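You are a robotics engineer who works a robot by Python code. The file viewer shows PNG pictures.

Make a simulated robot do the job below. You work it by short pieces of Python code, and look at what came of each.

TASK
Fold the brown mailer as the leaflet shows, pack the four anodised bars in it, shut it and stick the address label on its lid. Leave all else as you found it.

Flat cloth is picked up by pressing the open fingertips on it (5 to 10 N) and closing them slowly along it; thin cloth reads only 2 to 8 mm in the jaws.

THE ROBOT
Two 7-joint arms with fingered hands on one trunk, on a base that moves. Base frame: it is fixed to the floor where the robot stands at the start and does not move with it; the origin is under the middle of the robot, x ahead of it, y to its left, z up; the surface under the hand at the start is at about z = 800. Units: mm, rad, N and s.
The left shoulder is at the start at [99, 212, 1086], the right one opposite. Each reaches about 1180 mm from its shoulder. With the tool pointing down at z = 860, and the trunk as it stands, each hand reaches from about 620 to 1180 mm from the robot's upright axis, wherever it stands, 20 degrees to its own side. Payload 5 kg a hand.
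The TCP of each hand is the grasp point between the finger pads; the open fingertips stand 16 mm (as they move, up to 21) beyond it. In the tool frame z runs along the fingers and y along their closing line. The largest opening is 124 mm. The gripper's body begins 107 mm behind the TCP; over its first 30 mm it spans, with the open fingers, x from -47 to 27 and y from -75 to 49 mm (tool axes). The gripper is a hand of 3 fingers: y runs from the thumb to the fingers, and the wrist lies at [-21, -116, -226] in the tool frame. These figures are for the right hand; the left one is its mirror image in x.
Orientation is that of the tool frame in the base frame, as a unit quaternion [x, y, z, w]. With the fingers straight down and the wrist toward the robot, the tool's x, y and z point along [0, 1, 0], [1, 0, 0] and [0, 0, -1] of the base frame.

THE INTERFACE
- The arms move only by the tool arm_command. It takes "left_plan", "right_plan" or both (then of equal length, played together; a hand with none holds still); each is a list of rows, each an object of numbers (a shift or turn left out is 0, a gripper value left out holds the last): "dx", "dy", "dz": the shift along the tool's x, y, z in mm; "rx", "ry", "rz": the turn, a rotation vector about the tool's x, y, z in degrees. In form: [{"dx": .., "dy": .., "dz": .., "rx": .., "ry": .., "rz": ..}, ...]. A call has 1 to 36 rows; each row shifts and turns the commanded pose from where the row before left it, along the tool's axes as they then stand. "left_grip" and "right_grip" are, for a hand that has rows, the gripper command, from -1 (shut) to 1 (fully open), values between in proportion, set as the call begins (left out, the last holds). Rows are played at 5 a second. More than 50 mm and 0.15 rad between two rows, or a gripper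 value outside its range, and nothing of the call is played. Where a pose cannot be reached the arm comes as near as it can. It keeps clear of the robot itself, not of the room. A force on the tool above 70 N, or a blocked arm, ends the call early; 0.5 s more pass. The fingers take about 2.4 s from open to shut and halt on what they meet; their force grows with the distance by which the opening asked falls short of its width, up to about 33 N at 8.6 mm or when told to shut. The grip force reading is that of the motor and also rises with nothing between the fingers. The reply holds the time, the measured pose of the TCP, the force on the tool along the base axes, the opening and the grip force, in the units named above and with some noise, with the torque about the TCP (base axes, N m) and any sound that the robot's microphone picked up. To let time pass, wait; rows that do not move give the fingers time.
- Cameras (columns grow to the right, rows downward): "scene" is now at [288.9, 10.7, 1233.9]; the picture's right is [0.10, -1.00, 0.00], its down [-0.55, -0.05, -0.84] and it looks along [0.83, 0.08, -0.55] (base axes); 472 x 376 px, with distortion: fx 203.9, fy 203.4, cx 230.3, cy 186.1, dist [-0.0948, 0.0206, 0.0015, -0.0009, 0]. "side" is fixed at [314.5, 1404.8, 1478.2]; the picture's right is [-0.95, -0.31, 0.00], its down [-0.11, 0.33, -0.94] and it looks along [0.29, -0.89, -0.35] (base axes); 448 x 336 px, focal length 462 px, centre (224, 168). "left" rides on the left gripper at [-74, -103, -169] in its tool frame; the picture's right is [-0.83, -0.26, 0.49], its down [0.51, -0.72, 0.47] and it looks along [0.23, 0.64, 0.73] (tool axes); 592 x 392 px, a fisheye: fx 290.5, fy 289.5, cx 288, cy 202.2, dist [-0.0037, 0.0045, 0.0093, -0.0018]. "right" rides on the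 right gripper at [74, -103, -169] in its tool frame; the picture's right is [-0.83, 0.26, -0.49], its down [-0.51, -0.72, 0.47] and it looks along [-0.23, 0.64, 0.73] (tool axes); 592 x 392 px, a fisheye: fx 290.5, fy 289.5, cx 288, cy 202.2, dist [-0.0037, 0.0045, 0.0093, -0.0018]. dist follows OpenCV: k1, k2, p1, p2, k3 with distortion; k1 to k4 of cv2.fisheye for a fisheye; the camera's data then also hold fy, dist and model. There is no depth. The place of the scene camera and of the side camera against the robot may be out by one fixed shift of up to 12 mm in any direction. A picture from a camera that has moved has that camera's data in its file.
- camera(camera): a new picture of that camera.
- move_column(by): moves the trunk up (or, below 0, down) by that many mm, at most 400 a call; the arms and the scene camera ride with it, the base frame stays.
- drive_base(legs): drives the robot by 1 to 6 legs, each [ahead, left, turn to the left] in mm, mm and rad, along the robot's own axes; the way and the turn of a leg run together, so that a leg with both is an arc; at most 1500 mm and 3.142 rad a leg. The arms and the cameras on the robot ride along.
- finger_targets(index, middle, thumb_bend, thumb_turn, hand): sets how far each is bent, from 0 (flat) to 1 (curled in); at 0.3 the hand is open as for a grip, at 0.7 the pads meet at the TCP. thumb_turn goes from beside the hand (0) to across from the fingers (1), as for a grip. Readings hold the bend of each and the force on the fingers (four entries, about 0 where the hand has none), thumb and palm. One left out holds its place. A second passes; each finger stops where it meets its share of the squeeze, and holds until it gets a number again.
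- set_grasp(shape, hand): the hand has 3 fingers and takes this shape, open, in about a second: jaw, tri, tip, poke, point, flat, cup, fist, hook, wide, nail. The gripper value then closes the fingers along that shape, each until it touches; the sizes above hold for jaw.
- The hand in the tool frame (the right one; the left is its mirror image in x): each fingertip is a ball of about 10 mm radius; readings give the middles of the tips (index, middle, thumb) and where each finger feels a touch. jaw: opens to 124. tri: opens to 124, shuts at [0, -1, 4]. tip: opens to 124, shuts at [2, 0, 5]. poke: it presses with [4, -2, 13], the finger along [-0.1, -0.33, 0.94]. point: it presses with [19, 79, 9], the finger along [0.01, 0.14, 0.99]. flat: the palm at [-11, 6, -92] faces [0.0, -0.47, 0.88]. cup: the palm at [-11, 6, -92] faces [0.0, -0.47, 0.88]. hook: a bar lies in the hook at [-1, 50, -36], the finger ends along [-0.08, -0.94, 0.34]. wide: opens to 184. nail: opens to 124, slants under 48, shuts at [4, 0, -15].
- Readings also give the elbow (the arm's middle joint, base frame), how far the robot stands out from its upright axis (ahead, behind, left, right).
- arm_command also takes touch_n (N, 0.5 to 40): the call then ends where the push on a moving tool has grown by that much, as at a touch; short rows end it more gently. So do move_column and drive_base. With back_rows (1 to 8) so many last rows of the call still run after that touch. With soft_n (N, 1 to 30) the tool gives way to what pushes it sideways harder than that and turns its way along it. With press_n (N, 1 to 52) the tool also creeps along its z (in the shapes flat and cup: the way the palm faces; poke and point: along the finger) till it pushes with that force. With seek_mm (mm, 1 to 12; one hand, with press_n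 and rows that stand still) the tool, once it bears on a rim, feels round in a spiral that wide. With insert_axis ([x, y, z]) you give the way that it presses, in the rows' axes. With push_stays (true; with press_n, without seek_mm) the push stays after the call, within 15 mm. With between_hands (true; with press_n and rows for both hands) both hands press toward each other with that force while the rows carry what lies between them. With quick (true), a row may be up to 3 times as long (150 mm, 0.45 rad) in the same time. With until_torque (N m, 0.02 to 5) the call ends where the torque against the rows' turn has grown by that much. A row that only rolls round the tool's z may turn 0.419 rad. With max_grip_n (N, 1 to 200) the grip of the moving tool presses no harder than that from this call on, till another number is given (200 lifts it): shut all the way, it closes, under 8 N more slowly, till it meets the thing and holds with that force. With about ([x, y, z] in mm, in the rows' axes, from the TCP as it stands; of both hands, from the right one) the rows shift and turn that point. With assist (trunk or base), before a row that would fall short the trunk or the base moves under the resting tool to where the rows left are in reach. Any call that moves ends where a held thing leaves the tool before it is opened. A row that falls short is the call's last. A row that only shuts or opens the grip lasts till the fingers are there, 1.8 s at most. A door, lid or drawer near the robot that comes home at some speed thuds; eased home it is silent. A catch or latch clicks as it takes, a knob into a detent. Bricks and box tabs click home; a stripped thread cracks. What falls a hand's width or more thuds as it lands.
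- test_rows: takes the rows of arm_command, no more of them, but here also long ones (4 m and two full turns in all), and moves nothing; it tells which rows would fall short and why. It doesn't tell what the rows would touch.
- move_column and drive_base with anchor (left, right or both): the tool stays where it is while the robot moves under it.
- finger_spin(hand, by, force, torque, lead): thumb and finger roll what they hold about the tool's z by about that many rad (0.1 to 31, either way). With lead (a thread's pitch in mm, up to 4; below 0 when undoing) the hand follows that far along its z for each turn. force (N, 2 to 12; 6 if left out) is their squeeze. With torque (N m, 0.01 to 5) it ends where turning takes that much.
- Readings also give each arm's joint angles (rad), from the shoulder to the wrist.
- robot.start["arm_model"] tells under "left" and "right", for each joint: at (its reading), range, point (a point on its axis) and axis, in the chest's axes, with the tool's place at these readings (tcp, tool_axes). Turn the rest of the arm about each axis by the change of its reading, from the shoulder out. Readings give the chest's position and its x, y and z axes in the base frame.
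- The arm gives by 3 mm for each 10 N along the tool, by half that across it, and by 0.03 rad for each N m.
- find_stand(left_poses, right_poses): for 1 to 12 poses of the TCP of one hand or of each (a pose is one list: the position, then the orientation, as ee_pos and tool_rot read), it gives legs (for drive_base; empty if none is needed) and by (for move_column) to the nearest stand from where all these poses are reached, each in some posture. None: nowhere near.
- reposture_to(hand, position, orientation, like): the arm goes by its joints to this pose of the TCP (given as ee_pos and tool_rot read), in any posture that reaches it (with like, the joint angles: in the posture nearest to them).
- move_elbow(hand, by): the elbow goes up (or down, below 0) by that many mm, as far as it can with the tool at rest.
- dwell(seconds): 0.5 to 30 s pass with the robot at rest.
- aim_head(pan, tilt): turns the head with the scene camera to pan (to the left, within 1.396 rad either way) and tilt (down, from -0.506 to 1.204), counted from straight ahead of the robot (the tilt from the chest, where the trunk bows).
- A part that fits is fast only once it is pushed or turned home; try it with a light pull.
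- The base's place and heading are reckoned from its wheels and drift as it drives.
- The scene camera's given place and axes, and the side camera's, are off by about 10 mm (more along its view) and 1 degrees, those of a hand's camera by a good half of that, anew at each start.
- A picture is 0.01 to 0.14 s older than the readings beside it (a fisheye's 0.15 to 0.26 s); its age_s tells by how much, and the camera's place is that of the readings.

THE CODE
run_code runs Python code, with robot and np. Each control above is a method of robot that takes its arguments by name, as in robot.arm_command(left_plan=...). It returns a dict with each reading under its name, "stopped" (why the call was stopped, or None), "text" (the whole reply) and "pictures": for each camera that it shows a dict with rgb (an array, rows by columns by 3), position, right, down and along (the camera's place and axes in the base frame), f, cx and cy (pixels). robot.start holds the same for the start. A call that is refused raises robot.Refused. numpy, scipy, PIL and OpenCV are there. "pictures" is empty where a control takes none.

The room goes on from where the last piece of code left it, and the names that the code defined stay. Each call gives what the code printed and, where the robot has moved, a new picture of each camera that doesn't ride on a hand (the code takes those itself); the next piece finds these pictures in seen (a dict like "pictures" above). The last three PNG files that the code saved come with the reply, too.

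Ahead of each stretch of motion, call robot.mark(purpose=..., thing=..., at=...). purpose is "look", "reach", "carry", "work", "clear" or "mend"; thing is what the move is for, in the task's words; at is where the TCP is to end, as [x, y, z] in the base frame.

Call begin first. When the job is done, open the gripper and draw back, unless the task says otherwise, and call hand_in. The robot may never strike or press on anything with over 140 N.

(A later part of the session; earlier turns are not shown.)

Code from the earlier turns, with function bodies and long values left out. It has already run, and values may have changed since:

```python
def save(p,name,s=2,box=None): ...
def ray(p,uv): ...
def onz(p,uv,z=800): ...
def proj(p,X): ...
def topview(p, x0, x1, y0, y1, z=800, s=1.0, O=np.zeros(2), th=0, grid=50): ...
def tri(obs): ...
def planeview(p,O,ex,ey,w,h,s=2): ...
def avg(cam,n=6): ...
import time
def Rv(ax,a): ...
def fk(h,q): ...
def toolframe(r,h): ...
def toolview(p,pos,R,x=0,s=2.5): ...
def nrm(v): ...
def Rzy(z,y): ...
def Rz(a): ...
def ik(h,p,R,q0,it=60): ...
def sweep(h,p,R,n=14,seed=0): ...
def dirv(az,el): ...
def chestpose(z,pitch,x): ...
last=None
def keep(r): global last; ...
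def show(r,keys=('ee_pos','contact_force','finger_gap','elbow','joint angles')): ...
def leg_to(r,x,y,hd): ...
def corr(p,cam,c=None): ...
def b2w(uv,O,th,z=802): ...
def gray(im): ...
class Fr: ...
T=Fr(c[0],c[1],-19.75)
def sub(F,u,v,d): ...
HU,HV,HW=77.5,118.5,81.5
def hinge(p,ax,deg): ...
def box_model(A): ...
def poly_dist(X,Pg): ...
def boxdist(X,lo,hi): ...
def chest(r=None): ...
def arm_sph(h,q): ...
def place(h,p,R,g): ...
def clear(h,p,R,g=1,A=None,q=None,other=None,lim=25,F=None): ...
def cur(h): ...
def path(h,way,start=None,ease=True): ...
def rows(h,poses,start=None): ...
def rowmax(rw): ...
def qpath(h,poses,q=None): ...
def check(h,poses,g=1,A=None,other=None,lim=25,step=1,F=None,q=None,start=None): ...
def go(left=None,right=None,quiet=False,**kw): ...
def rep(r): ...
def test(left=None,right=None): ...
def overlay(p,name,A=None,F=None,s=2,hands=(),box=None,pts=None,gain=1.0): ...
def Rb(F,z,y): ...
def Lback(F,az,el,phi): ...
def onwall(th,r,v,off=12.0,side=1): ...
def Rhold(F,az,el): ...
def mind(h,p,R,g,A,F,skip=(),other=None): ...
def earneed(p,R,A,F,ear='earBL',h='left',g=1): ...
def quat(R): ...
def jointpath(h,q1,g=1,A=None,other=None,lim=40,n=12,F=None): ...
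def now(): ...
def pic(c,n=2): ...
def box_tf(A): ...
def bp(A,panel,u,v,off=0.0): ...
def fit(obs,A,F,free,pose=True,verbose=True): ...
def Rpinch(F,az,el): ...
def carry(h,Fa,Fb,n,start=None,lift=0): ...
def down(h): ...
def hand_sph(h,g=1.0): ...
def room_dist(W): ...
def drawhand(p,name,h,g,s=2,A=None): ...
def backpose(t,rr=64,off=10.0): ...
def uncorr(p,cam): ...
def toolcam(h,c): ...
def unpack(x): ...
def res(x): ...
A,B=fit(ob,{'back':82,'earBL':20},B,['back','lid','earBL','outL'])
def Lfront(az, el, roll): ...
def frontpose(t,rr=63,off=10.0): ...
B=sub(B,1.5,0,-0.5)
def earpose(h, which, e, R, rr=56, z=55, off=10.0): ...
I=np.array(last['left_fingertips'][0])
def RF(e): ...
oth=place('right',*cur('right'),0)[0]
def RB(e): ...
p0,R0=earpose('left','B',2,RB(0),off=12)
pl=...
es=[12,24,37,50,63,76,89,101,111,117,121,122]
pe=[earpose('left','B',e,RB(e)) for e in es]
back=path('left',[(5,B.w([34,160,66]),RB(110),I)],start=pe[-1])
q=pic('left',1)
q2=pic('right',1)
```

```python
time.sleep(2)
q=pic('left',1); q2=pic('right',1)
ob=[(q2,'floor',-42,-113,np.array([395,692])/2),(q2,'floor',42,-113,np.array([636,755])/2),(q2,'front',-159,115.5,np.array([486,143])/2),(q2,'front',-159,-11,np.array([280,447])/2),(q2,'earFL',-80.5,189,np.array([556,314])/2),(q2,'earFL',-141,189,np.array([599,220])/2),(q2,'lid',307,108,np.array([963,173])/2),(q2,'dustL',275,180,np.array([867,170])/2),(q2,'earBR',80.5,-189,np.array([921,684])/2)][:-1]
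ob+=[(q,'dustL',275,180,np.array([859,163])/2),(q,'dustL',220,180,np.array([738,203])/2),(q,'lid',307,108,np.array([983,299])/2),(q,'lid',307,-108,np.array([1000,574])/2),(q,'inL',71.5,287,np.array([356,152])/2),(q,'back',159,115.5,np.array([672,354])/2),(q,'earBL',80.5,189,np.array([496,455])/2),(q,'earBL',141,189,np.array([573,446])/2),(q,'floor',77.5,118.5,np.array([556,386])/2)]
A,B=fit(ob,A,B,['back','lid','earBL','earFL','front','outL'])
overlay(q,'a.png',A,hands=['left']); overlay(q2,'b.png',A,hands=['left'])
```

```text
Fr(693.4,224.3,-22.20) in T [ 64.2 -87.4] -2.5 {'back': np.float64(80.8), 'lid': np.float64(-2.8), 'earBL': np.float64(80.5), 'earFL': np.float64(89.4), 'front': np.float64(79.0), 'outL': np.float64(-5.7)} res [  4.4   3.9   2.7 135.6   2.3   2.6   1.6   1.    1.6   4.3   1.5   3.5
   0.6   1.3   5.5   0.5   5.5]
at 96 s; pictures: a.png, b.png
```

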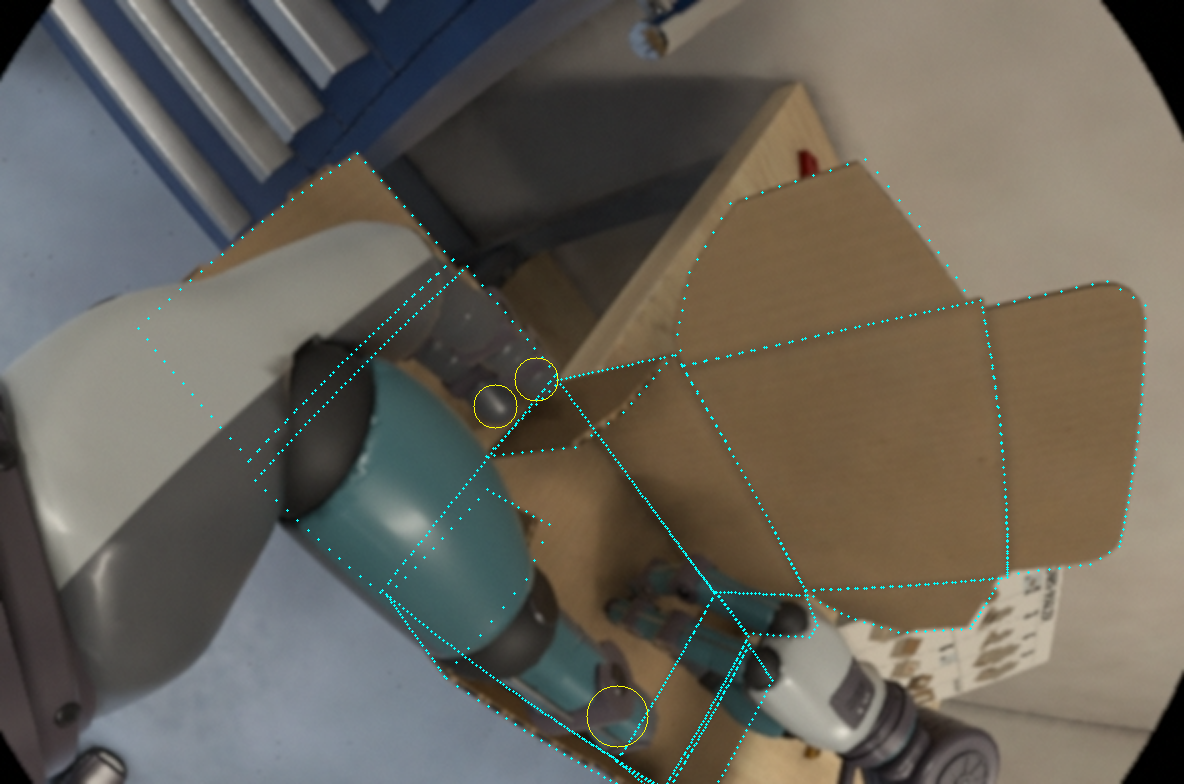

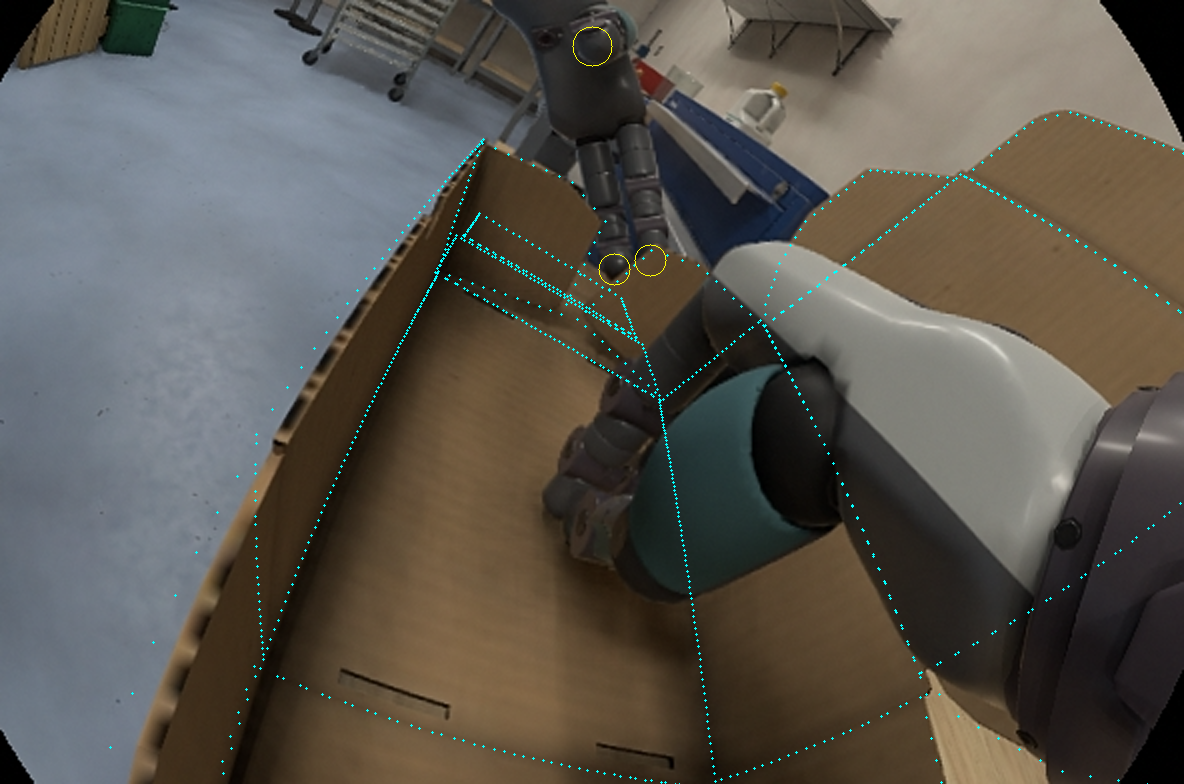

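```python
ob[3]=(q2,'front',-159,-115.5,np.array([280,447])/2)
A,B=fit(ob,A,B,['back','lid','earBL','earFL','front','outL'])
def cmd(h):
    "commanded pose, estimated from the reading and the load"
    p,R=cur(h); F=R.T@np.array(last[h+'_contact_force'],float)
    if np.linalg.norm(F)<3: return p,R
    return p-R@(F*np.array([.15,.15,.28])),R
def contact(h,A2,panel,u,v,R,g,ref,pen=1.5,parts=None,face=-1,F=None):
    "put tool point ref over (u,v) of the panel's face and slide along the normal till the hand touches"
    F=F or B; M=box_tf(A2)[panel]; n=face*(F.R@M[:3,2]); X=F.w(bp(A2,panel,u,v)); S_,nm=hand_sph(h,g); Pg=box_model(A2)[panel]
    if parts: k=np.array([x.startswith(parts) for x in nm]); S_=S_[k]
    p=X-R@np.array(ref,float)
    for d in np.arange(70,-20,-0.5):
        if (poly_dist(F.l(S_[:,:3]@R.T+p+n*d),Pg)-S_[:,3]).min()<-pen: break
    return p+n*d,R
def Rlat(az,el,roll=0): z=dirv(az,-el); return B.R@Rv(z,np.radians(roll))@Rzy(z,dirv(az,0)+[0,0,0.01])
def earR(w,e,az,el=38):
    return contact('right',{**A,'ear'+w+'R':e},'ear'+w+'R',(-1 if w=='F' else 1)*(HU+42),-(115.5+54),Rlat(az,el),0,[-4,5,5],pen=3.0)
esF=[-10,4,16,30,44,58,72,86,98,108,115,119,120]; peF=[earR('F',e,np.interp(e,[0,120],[62,95])) for e in esF]
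p,R=cur('right'); sR=cmd('right')
pr=path('right',[(5,p+B.R@[-8,-8,105],R),(7,B.w([-105,-150,125]),Rlat(68,48)),(5,peF[0][0],peF[0][1])])
Rh=Rhold(B,-18,90); p,R=cur('left')
pl=path('left',[(6,p+B.R@[-25,5,55],Lback(B,-66,36,30)),(11,B.w([-2,45,125]),Rhold(B,-22,86)),(6,B.w([0,34,24]),Rh)])
n=max(len(pl),len(pr)); pr_=pr+[pr[-1]]*(n-len(pr)); gl=np.interp(np.arange(n),[0,9],[1,0.3])
qr=check('right',pr_,0,A,lim=12); ql=check('left',pl,gl,A,lim=12,other=[place('right',*x,0)[0] for x in pr_])
oth=place('left',*pl[-1],0.3)[0]
qr=check('right',peF,0,[{**A,'earFR':e} for e in esF],q=qr,start=pr[-1],other=oth,lim=8,step=2)
esB=[-12,2,15,29,43,57,71,85,97,108,116,121,123]; peB=[earR('B',e,np.interp(e,[0,50,120],[100,92,80]),34) for e in esB]
pm=path('right',[(4,B.w([-20,-165,50]),Rlat(92,36)),(4,B.w([35,-222,52]),Rlat(95,34)),(4,B.w([122,-215,52]),peB[0][1]),(3,*peB[0])],start=peF[-1])
check('right',pm+peB[1:],0,[{**A,'earFR':84}]*len(pm)+[{**A,'earFR':84,'earBR':e} for e in esB[1:]],q=qr,start=peF[-1],other=oth,lim=10)
test(pl,pr_)
```

```text
Fr(693.3,224.0,-21.97) in T [ 64.2 -87.7] -2.2 {'back': np.float64(80.5), 'lid': np.float64(-2.5), 'earBL': np.float64(80.1), 'earFL': np.float64(81.5), 'front': np.float64(81.8), 'outL': np.float64(-5.1)} res [5.  4.3 1.8 0.3 2.  2.5 1.7 0.9 1.6 4.6 1.6 3.4 0.3 1.2 5.6 0.5 5.2]
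right 23 rows, max (np.float64(30.8), np.float64(0.095))
   0 ['bench:thb_tip:5', 'floor:thb_tip:2']  
   13 ['earFR:mid_tip:11']  
   14 ['earFR:mid_tip:2']  
   15 ['earFR:mid:5']  
   16 ['earFR:mid:7']  
   17 ['earFR:mid:7']  
   18 ['earFR:mid:7']  
   19 ['earFR:mid:7']  
   20 ['earFR:mid:7']  
   21 ['earFR:mid:7']  
   22 ['earFR:mid:7']  
   q end [ 0.58  0.89 -0.55  1.7   2.59 -0.7  -1.8 ] elbow [-588. -601.  178.]
left 23 rows, max (np.float64(23.6), np.float64(0.157))
   21 ['bench:thb_tip:11', 'floor:thb_tip:8']  
   22 ['bench:thb_tip:4', 'floor:thb_tip:1']  
   q end [ 1.18  0.55 -1.03  1.77  0.5  -1.26  0.76] elbow [-268.  379.  194.]
right 13 rows, max (np.float64(16.5), np.float64(0.067))
   0 ['earFR:mid:-3']  
   2 ['earFR:mid:-3']  
   4 ['earFR:mid:-3']  
   6 ['earFR:mid_tip:-3']  
   8 ['earFR:idx_tip:-3']  
   10 ['earFR:idx_tip:-3']  
   12 ['earFR:idx_tip:-3']  
   q end [ 1.13  0.58 -0.83  1.07  2.47 -1.42 -1.73] elbow [-369. -500.  190.]
right 27 rows, max (np.float64(26.8), np.float64(0.042))
   0 ['earFR:thb_tip:-10']  
   1 ['earFR:mid:-12']  
   2 ['earFR:mid_tip:3']  
   7 []  j6 near limit
   8 [] IK! 
   9 [] IK! 
   10 ['leaflet:wrist:-5'] IK! j6 near limit
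   11 ['leaflet:wrist:-21'] IK! j6 near limit
   12 ['leaflet:wrist:-26'] IK! j6 near limit
   13 ['leaflet:wrist:-28'] IK! 
   14 ['bench:wrist:7', 'leaflet:wrist:-29', 'earBR:idx:8'] IK! 
   15 ['bench:wrist:10', 'leaflet:wrist:-15', 'earBR:idx:-3'] IK! j6 near limit
   16 ['leaflet:wrist:7', 'earBR:idx:-3'] IK! j6 near limit
   17 ['earBR:idx:-3'] IK! 
   18 ['earBR:idx:-3'] IK! j4 near limit
   19 ['earBR:idx_tip:-3'] IK! j4 near limit
   20 ['earBR:idx_tip:-3'] IK! j4 near limit
   21 ['earBR:idx_tip:-3'] IK! j4 near limit
   22 ['earBR:mid_tip:-3'] IK! j4 near limit
   23 ['earBR:mid_tip:-3'] IK! j4 near limit
   24 ['bench:arm:10', 'earBR:mid_tip:-3'] IK! j4 near limit
   25 ['bench:arm:8', 'earBR:mid_tip:-3'] IK! j4 near limit
   26 ['bench:arm:8', 'earBR:mid_tip:-3'] IK! j4 near limit
   q end [ 1.44  0.16 -0.2   0.03  1.9  -1.86 -2.01] elbow [-224. -345.  273.]
test: every row is in reach
left fingertips at the last pose, as now bent (base frame): [[756.0, 205.0, 822.0], [771.0, 222.0, 821.0], [651.0, 303.0, 824.0]]
right fingertips at the last pose, as now bent (base frame): [[516.0, 128.0, 829.0], [528.0, 107.0, 828.0], [515.0, 114.0, 828.0]]
at 98 s; pictures: scene, side
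```

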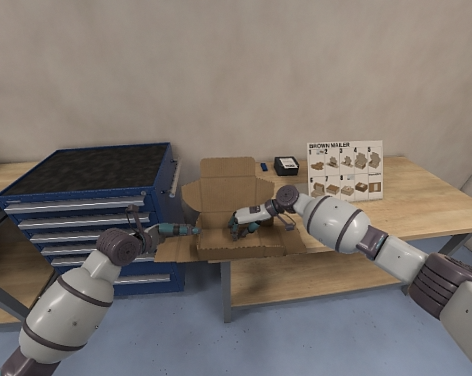

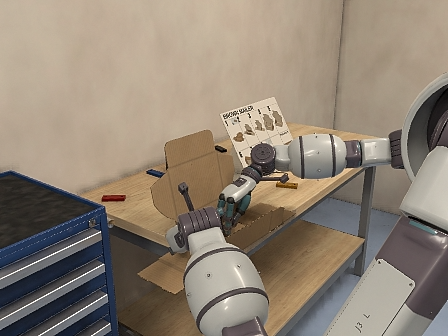

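```python
cp,cR=chest(); qF=qr
def touchinfo(h,p,R,g,A2,panel):
    S_,nm=place(h,p,R,g); X=B.l(S_[:,:3]); d=poly_dist(X,box_model(A2)[panel])-S_[:,3]; i=d.argmin()
    M=np.linalg.inv(box_tf(A2)[panel]); return nm[i],np.round((M@np.r_[X[i],1])[:3]).tolist()
for az,el,roll in ((60,42,0),(70,42,0),(75,35,-30),(75,35,30),(85,30,45),(85,30,-45),(80,40,30),(80,40,-30)):
    R=Rlat(az,el,roll); A2={**A,'earFR':84,'earBR':0}
    p,R=contact('right',A2,'earBR',HU+42,-(115.5+50),R,0,[-4,5,5],pen=1)
    q_,e=ik('right',cR.T@(p-cp),cR.T@R,qF,150)
    print(az,el,roll,np.round(B.l(p)),round(e,1),np.round(q_,2),touchinfo('right',p,R,0,A2,'earBR'),clear('right',p,R,0,A2,q_,lim=25))
```

```text
60 42 0 [ 109. -170.   37.] 0.0 [ 1.1   0.59 -0.73  1.06  2.43 -0.88 -1.68] (np.str_('thb'), [110.0, -197.0, -9.0]) ['bench:thb_tip:16', 'earBR:thb:-1', 'dustR:idx:2', 'outR:thb:19', 'stripR:thb:21', 'inR:thb:23']
70 42 0 [ 110. -171.   37.] 0.0 [ 1.21  0.52 -0.77  0.84  2.43 -1.15 -1.74] (np.str_('idx'), [157.0, -163.0, -11.0]) ['bench:thb_tip:16', 'earBR:idx:-1', 'dustR:idx:5', 'outR:thb:22', 'stripR:thb:25']
75 35 -30 [ 133. -173.   32.] 40.6 [ 1.54  0.22 -0.75  0.03  2.26 -1.83 -2.42] (np.str_('idx'), [158.0, -178.0, -8.0]) ['bench:cam:-0', 'leaflet:wrist:16', 'earBR:idx:-1', 'dustR:idx:24']
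75 35 30 [ 115. -169.   38.] 0.1 [ 1.12  0.56 -0.76  0.96  2.56 -0.89 -1.38] (np.str_('thb'), [110.0, -194.0, -11.0]) ['bench:thb_tip:18', 'earBR:thb:-1', 'dustR:idx:23', 'outR:thb:19', 'stripR:thb:22', 'inR:thb:23']
85 30 45 [ 115. -170.   39.] 0.2 [ 1.18  0.53 -0.81  0.85  2.6  -0.98 -1.19] (np.str_('thb'), [112.0, -194.0, -11.0]) ['bench:wrist:10', 'earBR:thb:-1', 'outR:thb:21', 'stripR:thb:24', 'inR:thb:25']
85 30 -45 [ 140. -173.   31.] 86.4 [ 1.58  0.21 -0.75  0.03  2.12 -2.01 -2.68] (np.str_('idx'), [147.0, -192.0, -10.0]) ['bench:cam:-20', 'leaflet:wrist:-46', 'earBR:idx:-1']
80 40 30 [ 112. -170.   39.] 0.1 [ 1.19  0.57 -0.83  0.92  2.48 -0.96 -1.33] (np.str_('thb'), [113.0, -196.0, -10.0]) ['bench:thb_tip:19', 'earBR:thb:-1', 'dustR:idx:17', 'outR:thb:22', 'stripR:thb:24']
80 40 -30 [ 131. -173.   33.] 47.1 [ 1.57  0.21 -0.79  0.03  2.18 -1.86 -2.41] (np.str_('idx'), [160.0, -177.0, -7.0]) ['bench:thb_tip:13', 'leaflet:wrist:10', 'earBR:idx:-1', 'dustR:mid:20']
at 98 s; pictures: none, as the robot has not moved
```

```python
def earR(w,e,az,el,roll,rr=52):
    return contact('right',{**A,'ear'+w+'R':e},'ear'+w+'R',(-1 if w=='F' else 1)*(HU+44),-(115.5+rr),Rlat(az,el,roll),0,[-4,5,5],pen=2.5)
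esF=[-12,4,16,30,44,58,72,86,98,108,116,120,121]; peF=[earR('F',e,np.interp(e,[0,120],[62,88]),40,0) for e in esF]
p,R=cur('right')
pr=path('right',[(5,p+B.R@[-8,-8,112],R),(7,B.w([-118,-150,128]),Rlat(68,50)),(6,peF[0][0]+[0,0,6],peF[0][1])])
p,R=cur('left')
pl=path('left',[(7,p+B.R@[-25,5,55],Lback(B,-66,36,30)),(12,B.w([-2,45,125]),Rhold(B,-22,86)),(6,B.w([0,34,24]),Rh)])
n=max(len(pl),len(pr)); pr_=pr+[pr[-1]]*(n-len(pr)); gl=np.interp(np.arange(n),[0,9],[1,0.3])
qr=check('right',pr_,0,A,lim=8); ql=check('left',pl,gl,A,lim=12,other=[place('right',*x,0)[0] for x in pr_])
robot.mark(purpose='reach',thing='brown mailer (left hand holds the floor, right hand to the front right ear)',at=pl[-1][0].tolist())
r=go(pl,pr_,left_grip=-0.42)
r=go([cur('left')]*5,None,press_n=20,insert_axis=down('left'),push_stays=True)
q=pic('left',1); q2=pic('right',1)
overlay(q,'a.png',A,hands=['left','right']); overlay(q2,'b.png',A,hands=['left','right'])
```

```text
right 25 rows, max (np.float64(33.2), np.float64(0.089))
   0 ['bench:thb_tip:6', 'floor:thb_tip:3']  
   15 ['earFR:mid:7']  
   16 ['earFR:mid:7']  
   q end [ 0.61  0.93 -0.58  1.74  2.57 -0.66 -1.75] elbow [-586. -611.  192.]
left 25 rows, max (np.float64(23.7), np.float64(0.144))
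   23 ['bench:thb_tip:11', 'floor:thb_tip:8']  
   24 ['bench:thb_tip:4', 'floor:thb_tip:1']  
   q end [ 1.18  0.55 -1.02  1.77  0.5  -1.26  0.76] elbow [-268.  379.  194.]
t 104.4 stopped: None
  left tcp(B) [-0.8 35.4 25.6] tips [[23, 19, 21], [29, 41, 20], [-28, 44, 21]] F [ 0.7 -0.1  0.7] ff [0.0, 0.1, 0.0, 0.0, 0.0, 0.0] gap 36.2 q [1.18, 0.55, -1.02, 1.78, 0.5, -1.26, 0.76]
  right tcp(B) [-128.1 -164.7   34.1] tips [[-132, -153, 36], [-112, -167, 35], [-127, -166, 32]] F [-0.  -0.2  0.2] ff [0.1, 0.0, 0.0, 0.0, 0.1, 0.0] gap 0.1 q [0.55, 0.87, -0.49, 1.73, 2.46, -0.7, -1.68]
  > left joints allow a turn about the tool's z of: [3.665, -1.222]
  > right joints allow a turn about the tool's z of: [1.396, -2.269]
t 105.6 stopped: None
  left tcp(B) [ 1.1 35.7 18.1] tips [[24, 19, 13], [31, 41, 13], [-27, 45, 15]] F [-0.7  2.8 21.4] ff [5.9, 0.0, 0.1, 0.0, 15.4, 0.1] gap 37.0 q [1.17, 0.54, -1.02, 1.77, 0.5, -1.25, 0.75]
  right tcp(B) [-129.7 -165.5   34.1] tips [[-133, -154, 36], [-114, -167, 35], [-129, -166, 32]] F [-0.4 -0.5  0.5] ff [0.0, 0.0, 0.0, 0.0, 0.0, 0.1] gap 0.1 q [0.55, 0.87, -0.49, 1.73, 2.46, -0.7, -1.68]
  > left_mean force: [-0.34, 0.67, 10.78]
  > left_still pressing with: 20
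  > left_touch: [[-12.8, 28.2, 16.0], -, [-5.3, -33.7, 16.4]]
  > right_mean force: [0.12, 0.06, 0.04]
  > left joints allow a turn about the tool's z of: [3.665, -1.222]
at 106 s; pictures: scene, side, a.png, b.png
```

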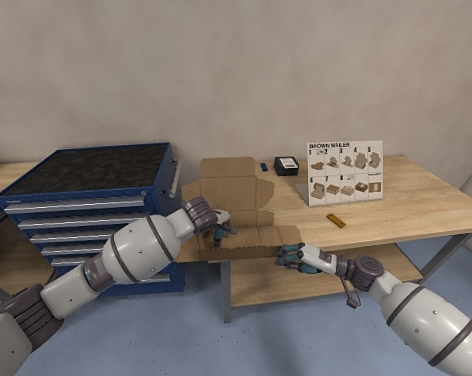

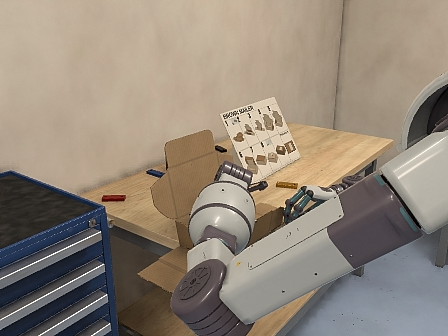

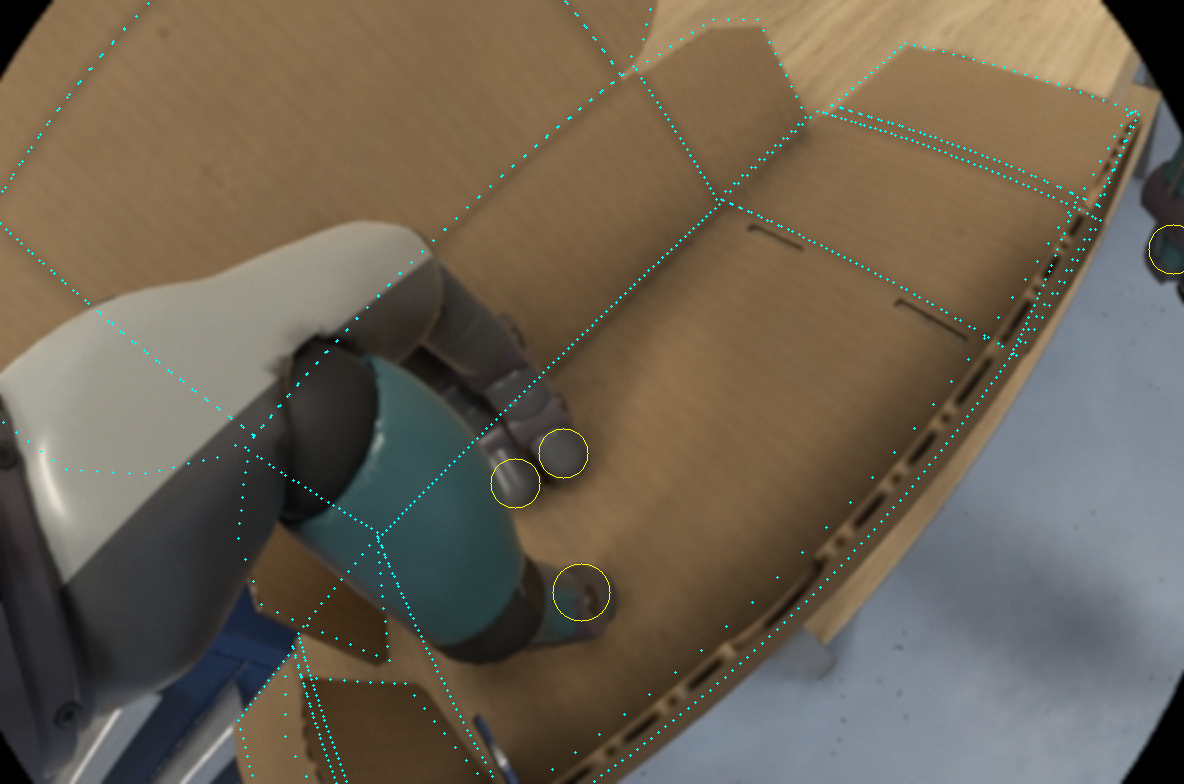

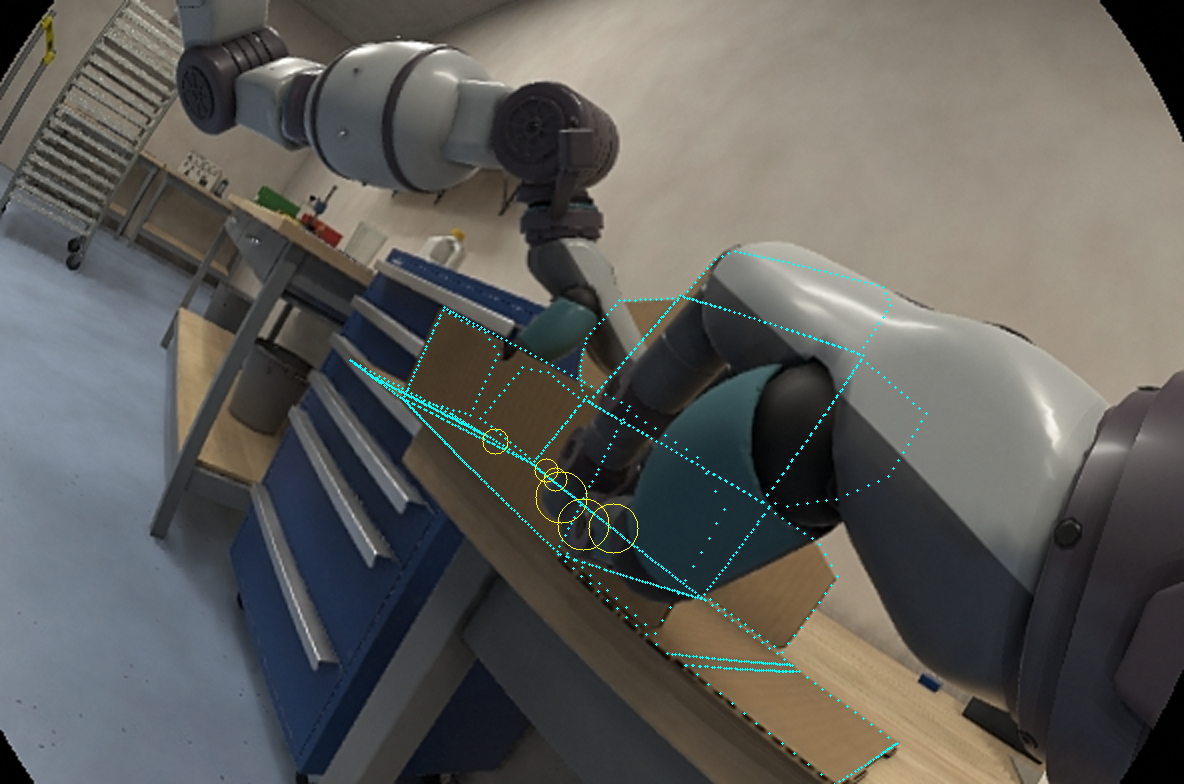

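```python
oth=place('left',*cur('left'),0.3)[0]
peF=[earR('F',e,np.interp(e,[0,120],[62,88]),40,0) for e in esF]
qr=check('right',peF[1:],0,[{**A,'earFR':e} for e in esF[1:]],other=oth,lim=8,step=2)
esB=[-10,4,17,30,44,58,72,86,98,109,117,122,124]; peB=[earR('B',e,np.interp(e,[0,50,120],[79,78,76]),np.interp(e,[0,120],[36,38]),np.interp(e,[0,120],[32,15]),np.interp(e,[0,40],[44,52])) for e in esB]
pm=path('right',[(4,B.w([-22,-168,44]),Rlat(84,38,10)),(4,B.w([35,-224,44]),Rlat(80,36,24)),(4,B.w([126,-216,42]),peB[0][1]),(4,*peB[0])],start=peF[-1])
qr=check('right',pm+peB[1:],0,[{**A,'earFR':82}]*len(pm)+[{**A,'earFR':82,'earBR':e} for e in esB[1:]],q=qr,start=peF[-1],other=oth,lim=8)
print([np.round(B.l(x[0])).tolist() for x in peB])
robot.mark(purpose='work',thing='brown mailer (fold the front right ear in)',at=peF[-1][0].tolist())
r=go(None,peF[1:])
q=pic('left',1); overlay(q,'a.png',{**A,'earFR':121},hands=['right'])
```

```text
right 12 rows, max (np.float64(22.0), np.float64(0.053))
   0 ['earFR:mid:-3']  
   2 ['earFR:mid:-3']  
   4 ['earFR:mid:-3']  
   6 ['earFR:idx_tip:-3']  
   8 ['earFR:idx_tip:-3']  
   10 ['earFR:idx_tip:-3']  
   11 ['earFR:idx_tip:-3']  
   q end [ 1.04  0.61 -0.72  1.22  2.38 -1.28 -1.65] elbow [-405. -513.  174.]
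right 28 rows, max (np.float64(27.9), np.float64(0.081))
   0 ['earFR:thb_tip:-10']  
   1 ['earFR:mid:-12']  
   2 ['earFR:idx_tip:5']  
   15 ['earBR:thb:8']  
   16 ['earBR:thb:-3']  
   17 ['earBR:thb:-3']  
   18 ['earBR:idx_tip:-3']  
   19 ['earBR:idx_tip:-3']  
   20 ['earBR:idx_tip:-3']  
   21 ['earBR:idx_tip:-3']  
   22 ['earBR:idx_tip:-3']  
   23 ['earBR:idx_tip:-3']  
   24 ['earBR:idx_tip:-3']  
   25 ['earBR:mid_tip:-3']  
   26 ['earBR:mid_tip:-3']  
   27 ['earBR:mid_tip:-3']  
   q end [ 0.98  0.61 -0.69  1.28  2.4  -0.88 -1.44] elbow [-422. -511.  161.]
[[132.0, -154.0, 37.0], [108.0, -167.0, 41.0], [86.0, -172.0, 45.0], [70.0, -173.0, 47.0], [57.0, -171.0, 49.0], [45.0, -164.0, 51.0], [35.0, -154.0, 53.0], [28.0, -141.0, 54.0], [25.0, -128.0, 54.0], [26.0, -115.0, 54.0], [27.0, -108.0, 54.0], [28.0, -104.0, 53.0], [28.0, -103.0, 53.0]]
t 109.1 stopped: None
  left tcp(B) [ 0.8 35.5 18.4] tips [[24, 19, 13], [30, 41, 13], [-27, 45, 14]] F [-3.3  1.9 19.8] ff [4.6, 0.0, 0.1, 0.0, 15.7, 0.0] gap 34.8 q [1.17, 0.55, -1.02, 1.77, 0.5, -1.25, 0.75]
  right tcp(B) [ -32.3 -109.7   53.6] tips [[-41, -101, 55], [-17, -105, 53], [-31, -110, 51]] F [ 0.1 -0.8 -0.7] ff [0.0, 0.0, 0.1, 0.0, 0.1, 0.0] gap 0.1 q [1.03, 0.61, -0.7, 1.22, 2.37, -1.28, -1.64]
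  > left_still pressing with: 20
  > left_touch: [[-14.6, 29.3, 16.1], -, [-3.9, -33.2, 16.2]]
  > right joints allow a turn about the tool's z of: [1.222, -1.745]
at 109 s; pictures: scene, side, a.png
```

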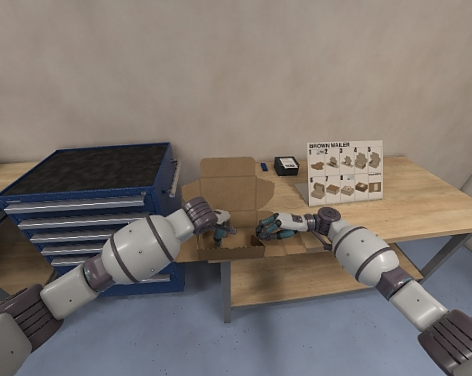

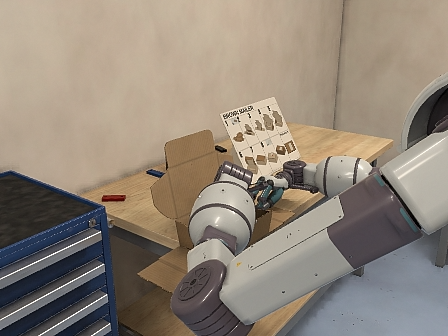

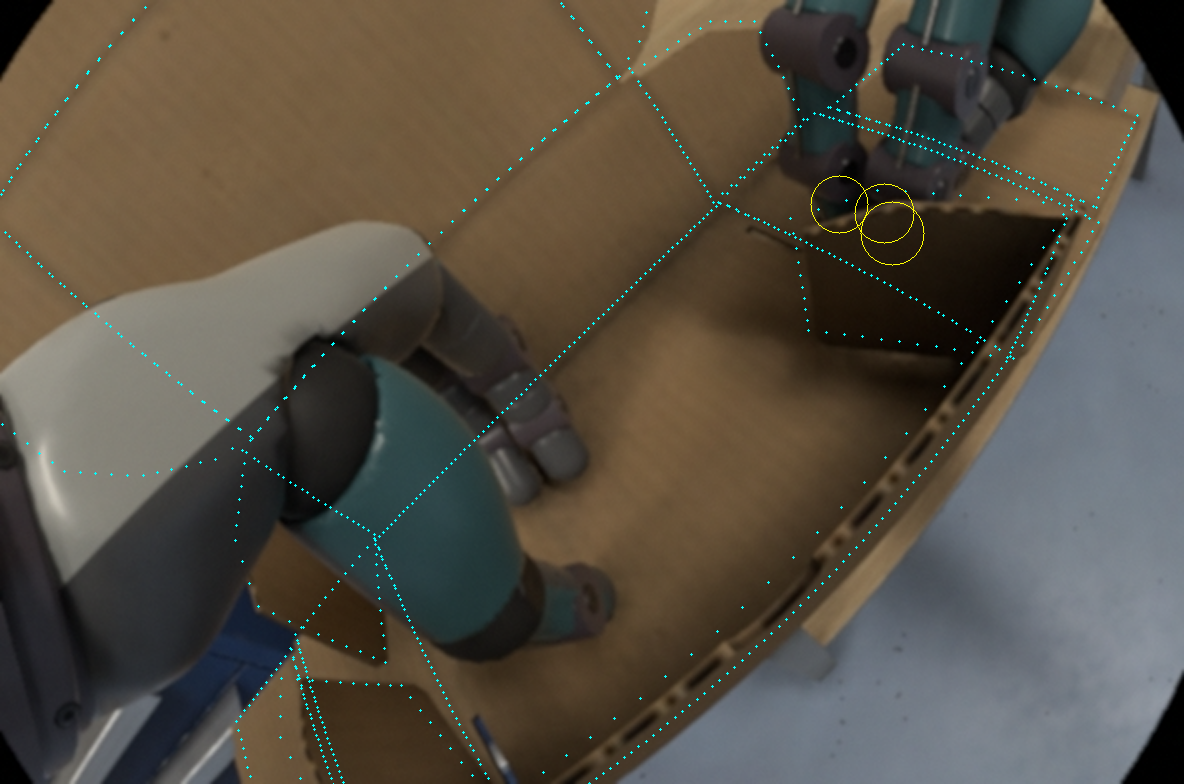

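```python
A['earFR']=83
pm=path('right',[(4,B.w([-22,-168,48]),Rlat(84,38,10)),(4,B.w([35,-224,46]),Rlat(80,36,24)),(4,B.w([126,-216,42]),peB[0][1]),(4,*peB[0])])
back=path('right',[(5,B.w([24,-168,62]),Rlat(74,38,12))],start=peB[-1])
robot.mark(purpose='work',thing='brown mailer (fold the rear right ear in)',at=peB[-1][0].tolist())
r=go(None,pm+peB[1:]+back)
A['earBR']=83; time.sleep(2)
q=pic('left',1); q2=pic('right',1); overlay(q,'a.png',A,hands=['right']); overlay(q2,'b.png',A,hands=['right'])
```

```text
t 116.8 stopped: None
  left tcp(B) [-0.6 35.1 18.5] tips [[20, 20, 15], [30, 42, 14], [-27, 44, 16]] F [-2.7  0.5 21.3] ff [3.1, 0.1, 0.1, 0.1, 17.8, 0.1] gap 34.9 q [1.18, 0.54, -1.02, 1.77, 0.51, -1.25, 0.75]
  right tcp(B) [  23.9 -167.7   61.3] tips [[20, -157, 65], [39, -170, 59], [25, -168, 60]] F [-0.2  1.2 -0.3] ff [0.0, 0.0, 0.0, 0.0, 0.0, 0.1] gap 0.1 q [0.94, 0.64, -0.56, 1.25, 2.36, -1.01, -1.46]
  > left_still pressing with: 20
  > left_touch: [[-12.7, 25.7, 15.5], -, [-3.5, -32.2, 15.9]]
  > right joints allow a turn about the tool's z of: [0.873, -1.92]
at 117 s; pictures: scene, side, a.png, b.png
```

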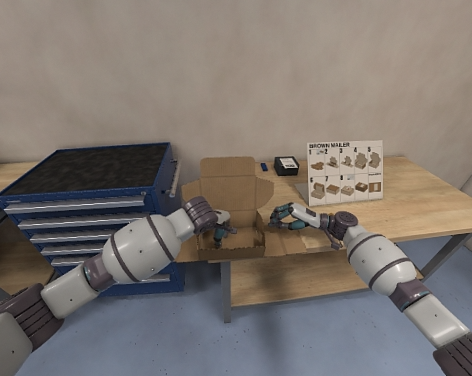

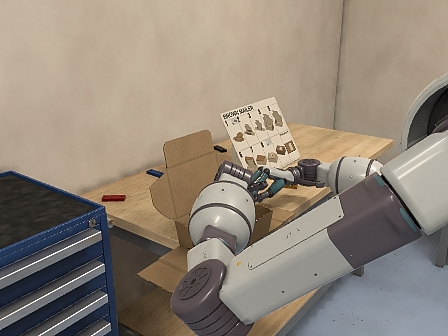

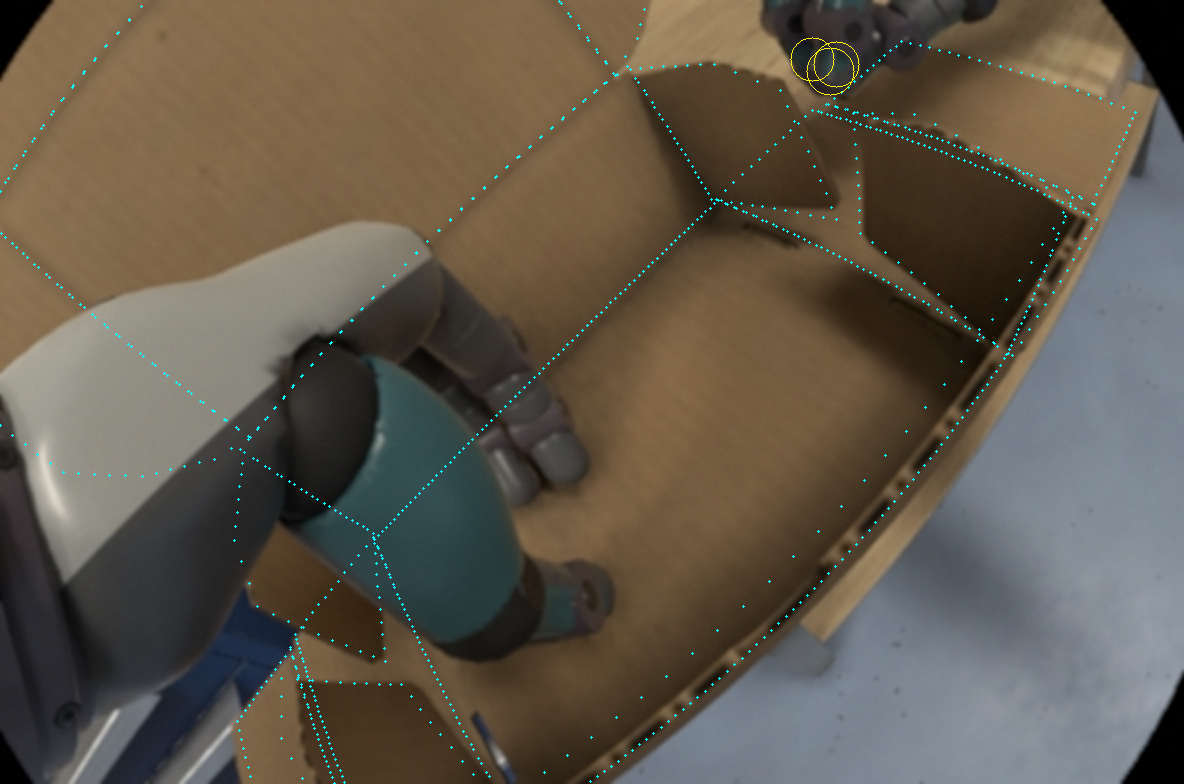

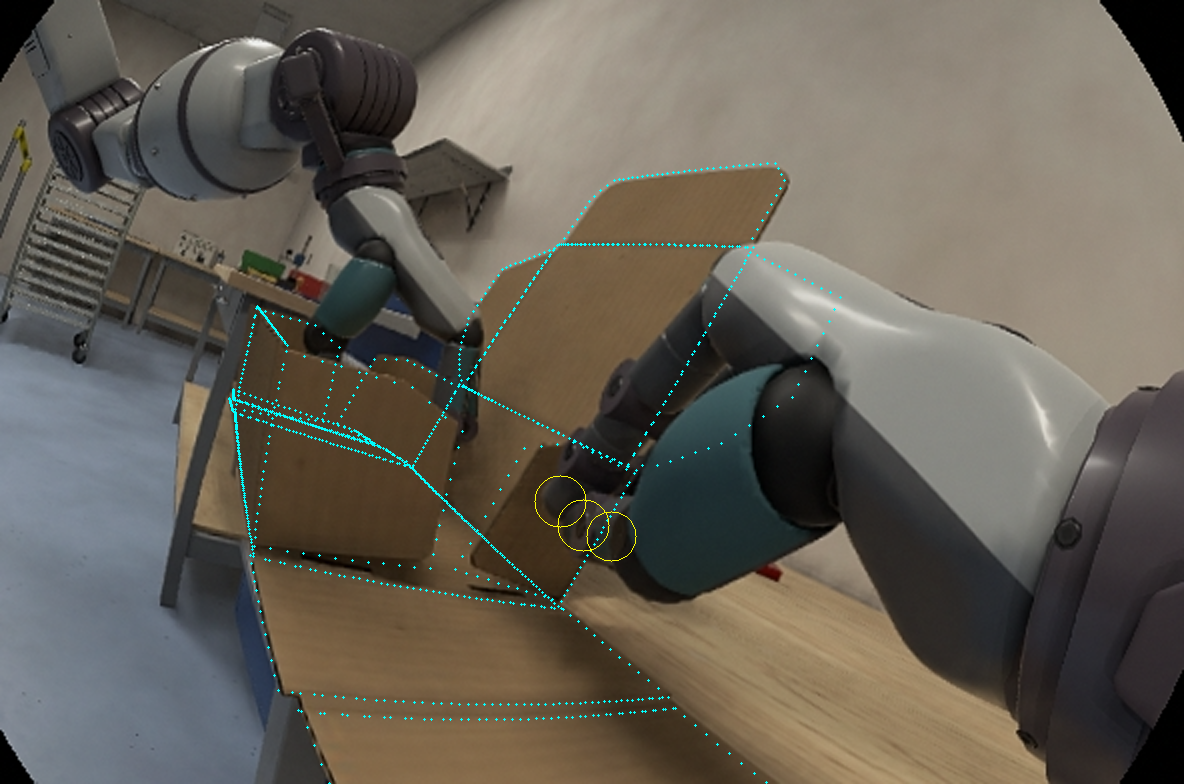

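```python
ob=[(q2,'outR',-79,-200,np.array([281,692])/2),(q2,'outR',79,-200,np.array([665,698])/2),(q2,'floor',77.5,-118.5,np.array([561,605])/2),(q2,'floor',-77.5,-118.5,np.array([251,555])/2),(q2,'earFR',-80.5,-189,np.array([430,559])/2),(q2,'earBR',80.5,-189,np.array([473,564])/2),(q2,'front',-159,115.5,np.array([255,305])/2),(q2,'front',-159,-115.5,np.array([285,349])/2),(q2,'lid',307,108,np.array([559,245])/2),(q2,'tuck',376,-98,np.array([785,168])/2),
 (q,'back',159,-115.5,np.array([637,76])/2),(q,'earBR',80.5,-189,np.array([838,207])/2),(q,'earFR',-80.5,-189,np.array([867,240])/2),(q,'floor',42,-113,np.array([770,237])/2),(q,'floor',-42,-113,np.array([926,320])/2),(q,'inR',71.5,-287,np.array([903,41])/2),(q,'front',-159,-115.5,np.array([1083,218])/2),(q,'earBL',80.5,189,np.array([384,665])/2),(q,'earFL',-80.5,189,np.array([420,682])/2)]
A,B=fit(ob,A,B,['back','lid','earBL','earFL','earBR','earFR','front'])
oth=place('left',*cur('left'),0.3)[0]
MID=np.array(last['right_fingertips'][1]); print(MID, T.l(B.w([-79,-186,0])))
u0=-79+(-14.5-T.l(B.w([-79,-186,0]))[0])
R0=Rlat(48,14)
pa=path('right',[(6,B.w([-70,-190,58]),Rlat(60,26),MID),(4,B.w([-112,-190,12]),Rlat(52,18),MID),(3,B.w([-106,-187,-34]),R0,MID),(3,B.w([u0,-186,-34]),R0,MID)])
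qr=check('right',pa,0,A,other=oth,lim=12)
def sideR(t,R,g,u,rr):
    A2={**A,'outR':t}; return contact('right',A2,'outR',u,-(HV+rr),R,g,MID,pen=2.0,parts=('idx','mid'))
ths=[0,8,17,27,38,50,62,72]; pl_=[]
for t in ths:
    R=Rlat(np.interp(t,[0,72],[48,62]),np.interp(t,[0,72],[14,30])); x=sideR(t,R,0,np.interp(t,[0,27,72],[u0,u0,-35]),np.interp(t,[0,72],[68,62])); pl_.append(x)
    print(t,np.round(B.l(x[0]+x[1]@MID)),touchinfo('right',*x,0,{**A,'outR':t},'outR'))
qr=check('right',pl_,0,[{**A,'outR':t} for t in ths],q=qr,start=pa[-1],other=oth,lim=8)
test(None,pa+pl_)
```

```text
Fr(690.2,224.7,-21.35) in T [ 61. -88.] -1.6 {'back': np.float64(77.2), 'lid': np.float64(0.8), 'earBL': np.float64(81.2), 'earFL': np.float64(87.9), 'earBR': np.float64(80.3), 'earFR': np.float64(85.3), 'front': np.float64(81.6)} res [ 3.1  1.1  2.2  1.3  3.8  6.4  2.4  3.5  1.7  2.1  8.4  0.9  4.3  3.1
  2.4  1.3 10.4  0.6  1.9]
[-15.1   2.7   3.4] [ -23.10529207 -271.75864097    0.        ]
right 16 rows, max (np.float64(25.2), np.float64(0.066))
   13 ['outR:mid:11']  
   14 ['bench:mid_tip:10', 'outR:mid:-4', 'stripR:mid:0', 'inR:mid:4']  
   15 ['bench:mid_tip:2', 'outR:mid:-10', 'stripR:mid:-6', 'inR:mid:-3']  
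   q end [ 0.44  0.4  -0.14  1.33  2.61 -1.06 -2.12] elbow [-603. -417.   41.]
0 [ -70. -186.  -48.] (np.str_('mid'), [-86.0, -206.0, -6.0])
8 [ -70. -191.  -33.] (np.str_('mid'), [-81.0, -205.0, -8.0])
17 [ -70. -193.  -16.] (np.str_('mid'), [-80.0, -209.0, -6.0])
27 [ -70. -192.    2.] (np.str_('mid'), [-76.0, -206.0, -8.0])
38 [ -62. -192.   12.] (np.str_('idx'), [-87.0, -198.0, -7.0])
50 [ -52. -187.   27.] (np.str_('idx'), [-77.0, -203.0, -9.0])
62 [ -43. -176.   42.] (np.str_('idx'), [-64.0, -199.0, -9.0])
72 [ -35. -164.   52.] (np.str_('idx'), [-56.0, -201.0, -9.0])
right 8 rows, max (np.float64(21.1), np.float64(0.062))
   0 ['bench:mid_tip:2', 'outR:mid:-2', 'stripR:mid:-1', 'inR:mid:-0']  
   1 ['bench:mid_tip:2', 'outR:mid:-2', 'stripR:mid:-3', 'inR:mid:-3']  
   2 ['bench:mid_tip:2', 'outR:mid:-2', 'stripR:mid:-5', 'inR:mid:-5']  
   3 ['bench:mid_tip:4', 'outR:mid:-2', 'stripR:mid:-6', 'inR:mid:-7']  
   4 ['bench:thb_tip:8', 'outR:idx:-2', 'stripR:idx:1', 'inR:mid:-6']  
   5 ['outR:idx:-2', 'stripR:idx:-3', 'inR:idx:-3']  
   6 ['outR:idx:-2', 'stripR:idx:-3', 'inR:idx:-6']  
   7 ['outR:idx:-2', 'stripR:idx:-3', 'inR:idx:-2']  
   q end [ 0.65  0.64 -0.37  1.49  2.45 -0.92 -1.73] elbow [-538. -521.  113.]
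test: every row is in reach
right fingertips at the last pose, as now bent (base frame): [[585.0, 104.0, 855.0], [599.0, 83.0, 852.0], [586.0, 91.0, 850.0]]
at 117 s; pictures: scene, side
```

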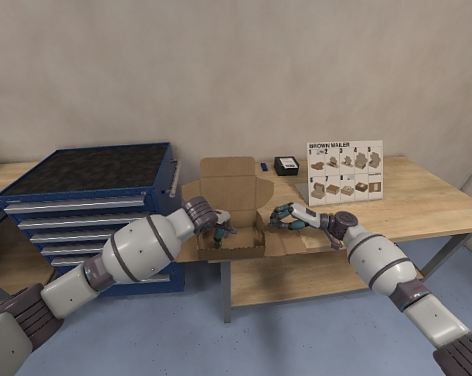

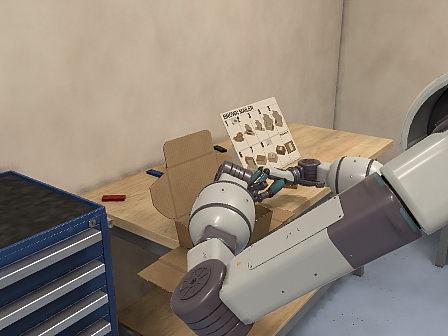

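```python
G5=0.5
def tipsm(h,g):
    S_,nm=hand_sph(h,g); return np.array([S_[list(nm).index(k),:3] for k in ('idx_tip','mid_tip','thb_tip')])
_hs2=hand_sph
def hand_sph(h,g=1.0):
    S_,nm=_hs2(h,g); S_=S_.copy(); k=np.array([x.startswith(('idx','mid','thb')) for x in nm])
    S_[k,2]+=4*g*(1-g)*3.0*np.clip((S_[k,2]+60)/60,0,1); return S_,nm
tm=tipsm('right',G5); MID=tm[1]; FM=(tm[0]+tm[1])/2; print(tm)
def rollkeys(h,keys):
    s=1 if h=='left' else -1; n_='L' if s>0 else 'R'; out=[]; As=[]; tm=tipsm(h,G5)
    for to,ti,pn,u,rr,az,el,ro in keys:
        A2={**A,'out'+n_:to,'in'+n_:ti}
        if to>60: A2.update({'earF'+n_:90,'earB'+n_:90})
        ref=tm[1] if to<30 else (tm[0]+tm[1])/2
        x=contact(h,A2,pn+n_,u,s*((HV if pn=='out' else 208)+rr),Rlat(az,el,ro),G5,ref,pen=2.0,parts=('idx','mid'))
        out.append(x); As.append(A2)
        print((to,ti),np.round(B.l(tm@x[1].T+x[0])).astype(int).tolist(),touchinfo(h,*x,G5,A2,pn+n_),clear(h,*x,G5,A2,lim=8))
    return out,As
keys=[(0,0,'out',u0,66,48,14,0),(25,0,'out',u0-4,66,52,20,0),(50,0,'out',u0-2,70,58,30,0),(70,10,'in',-58,18,66,42,0),(88,22,'in',-22,48,78,50,0),(90,52,'in',-2,56,88,55,0),(90,90,'in',0,57,90,62,0),(90,118,'in',0,58,90,76,0),(90,142,'in',0,58,90,90,0)]
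K,KA=rollkeys('right',keys)
```

```text
[[  8.5   40.5    7.75]
 [-16.    40.5    7.75]
 [  0.   -41.5    6.  ]]
(0, 0) [[-89, -168, -28], [-70, -184, -28], [-97, -190, -107]] (np.str_('mid'), [-86.0, -202.0, -7.0]) ['bench:mid_tip:4', 'outR:mid:-2', 'stripR:mid:0', 'inR:mid:2']
(25, 0) [[-94, -172, 10], [-74, -187, 10], [-105, -201, -67]] (np.str_('mid'), [-82.0, -200.0, -9.0]) ['outR:mid:-2', 'stripR:mid:-0', 'inR:mid:2']
(50, 0) [[-83, -170, 45], [-62, -183, 45], [-98, -210, -26]] (np.str_('idx'), [-88.0, -204.0, -4.0]) ['outR:idx:-2', 'stripR:idx:1', 'inR:mid:2']
(70, 10) [[-69, -161, 101], [-47, -171, 101], [-84, -216, 41]] (np.str_('idx'), [-71.0, -246.0, -9.0]) ['inR:idx:-2']
(88, 22) [[-34, -112, 140], [-10, -117, 140], [-39, -176, 89]] (np.str_('idx_tip'), [-34.0, -257.0, -8.0]) ['inR:idx_tip:-2']
(90, 52) [[-14, -76, 132], [10, -77, 132], [-8, -145, 87]] (np.str_('idx_tip'), [-14.0, -264.0, -8.0]) ['inR:idx_tip:-2']
(90, 90) [[-12, -56, 98], [12, -56, 98], [-4, -129, 61]] (np.str_('idx_tip'), [-12.0, -265.0, -8.0]) ['earFR:thb_tip:1', 'outR:thb_tip:-4', 'inR:idx_tip:-2']
(90, 118) [[-12, -56, 68], [12, -56, 68], [-4, -136, 50]] (np.str_('mid_tip'), [12.0, -266.0, -8.0]) ['outR:thb_tip:5', 'inR:mid_tip:-2']
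(90, 142) [[-12, -68, 45], [12, -68, 45], [-4, -150, 47]] (np.str_('mid_tip'), [12.0, -266.0, -8.0]) ['inR:mid_tip:-2']
at 117 s; pictures: none, as the robot has not moved
```

```python
R0=K[0][1]
pa=path('right',[(6,B.w([-66,-192,62]),Rlat(62,40),MID),(4,B.w([-116,-190,22]),Rlat(52,22),MID),(3,B.w([-108,-186,-32]),R0,MID),(3,B.w([u0,-184,-32]),R0,MID)])
ga=np.interp(np.arange(len(pa)),[0,6],[0,0.5])
qr=check('right',pa,ga,A,other=oth,lim=10)
def via(h,K,ns,start=None,ref=None): return path(h,[(n,p+R@ref,R,ref) for n,(p,R) in zip(ns,K)],start=start)
pk=via('right',K[1:5],[4,3,4,5],start=pa[-1],ref=FM)
check('right',pk,0.5,None,q=qr,start=pa[-1],other=oth,lim=8)
```

```text
right 16 rows, max (np.float64(29.4), np.float64(0.105))
   4 ['outR:thb_tip:6', 'stripR:thb_tip:3', 'inR:thb_tip:2']  
   14 ['outR:mid:7']  
   15 ['bench:mid_tip:4', 'outR:mid:1', 'stripR:mid:3', 'inR:mid:5']  
   q end [ 0.45  0.39 -0.15  1.24  2.63 -1.13 -2.18] elbow [-600. -414.   40.]
right 16 rows, max (np.float64(19.7), np.float64(0.074))
   0 ['bench:mid_tip:5']  
   1 ['bench:mid_tip:7']  
   q end [ 1.03  0.78 -0.67  1.5   2.22 -1.06 -1.36] elbow [-441. -574.  210.]
at 117 s; pictures: none, as the robot has not moved
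```

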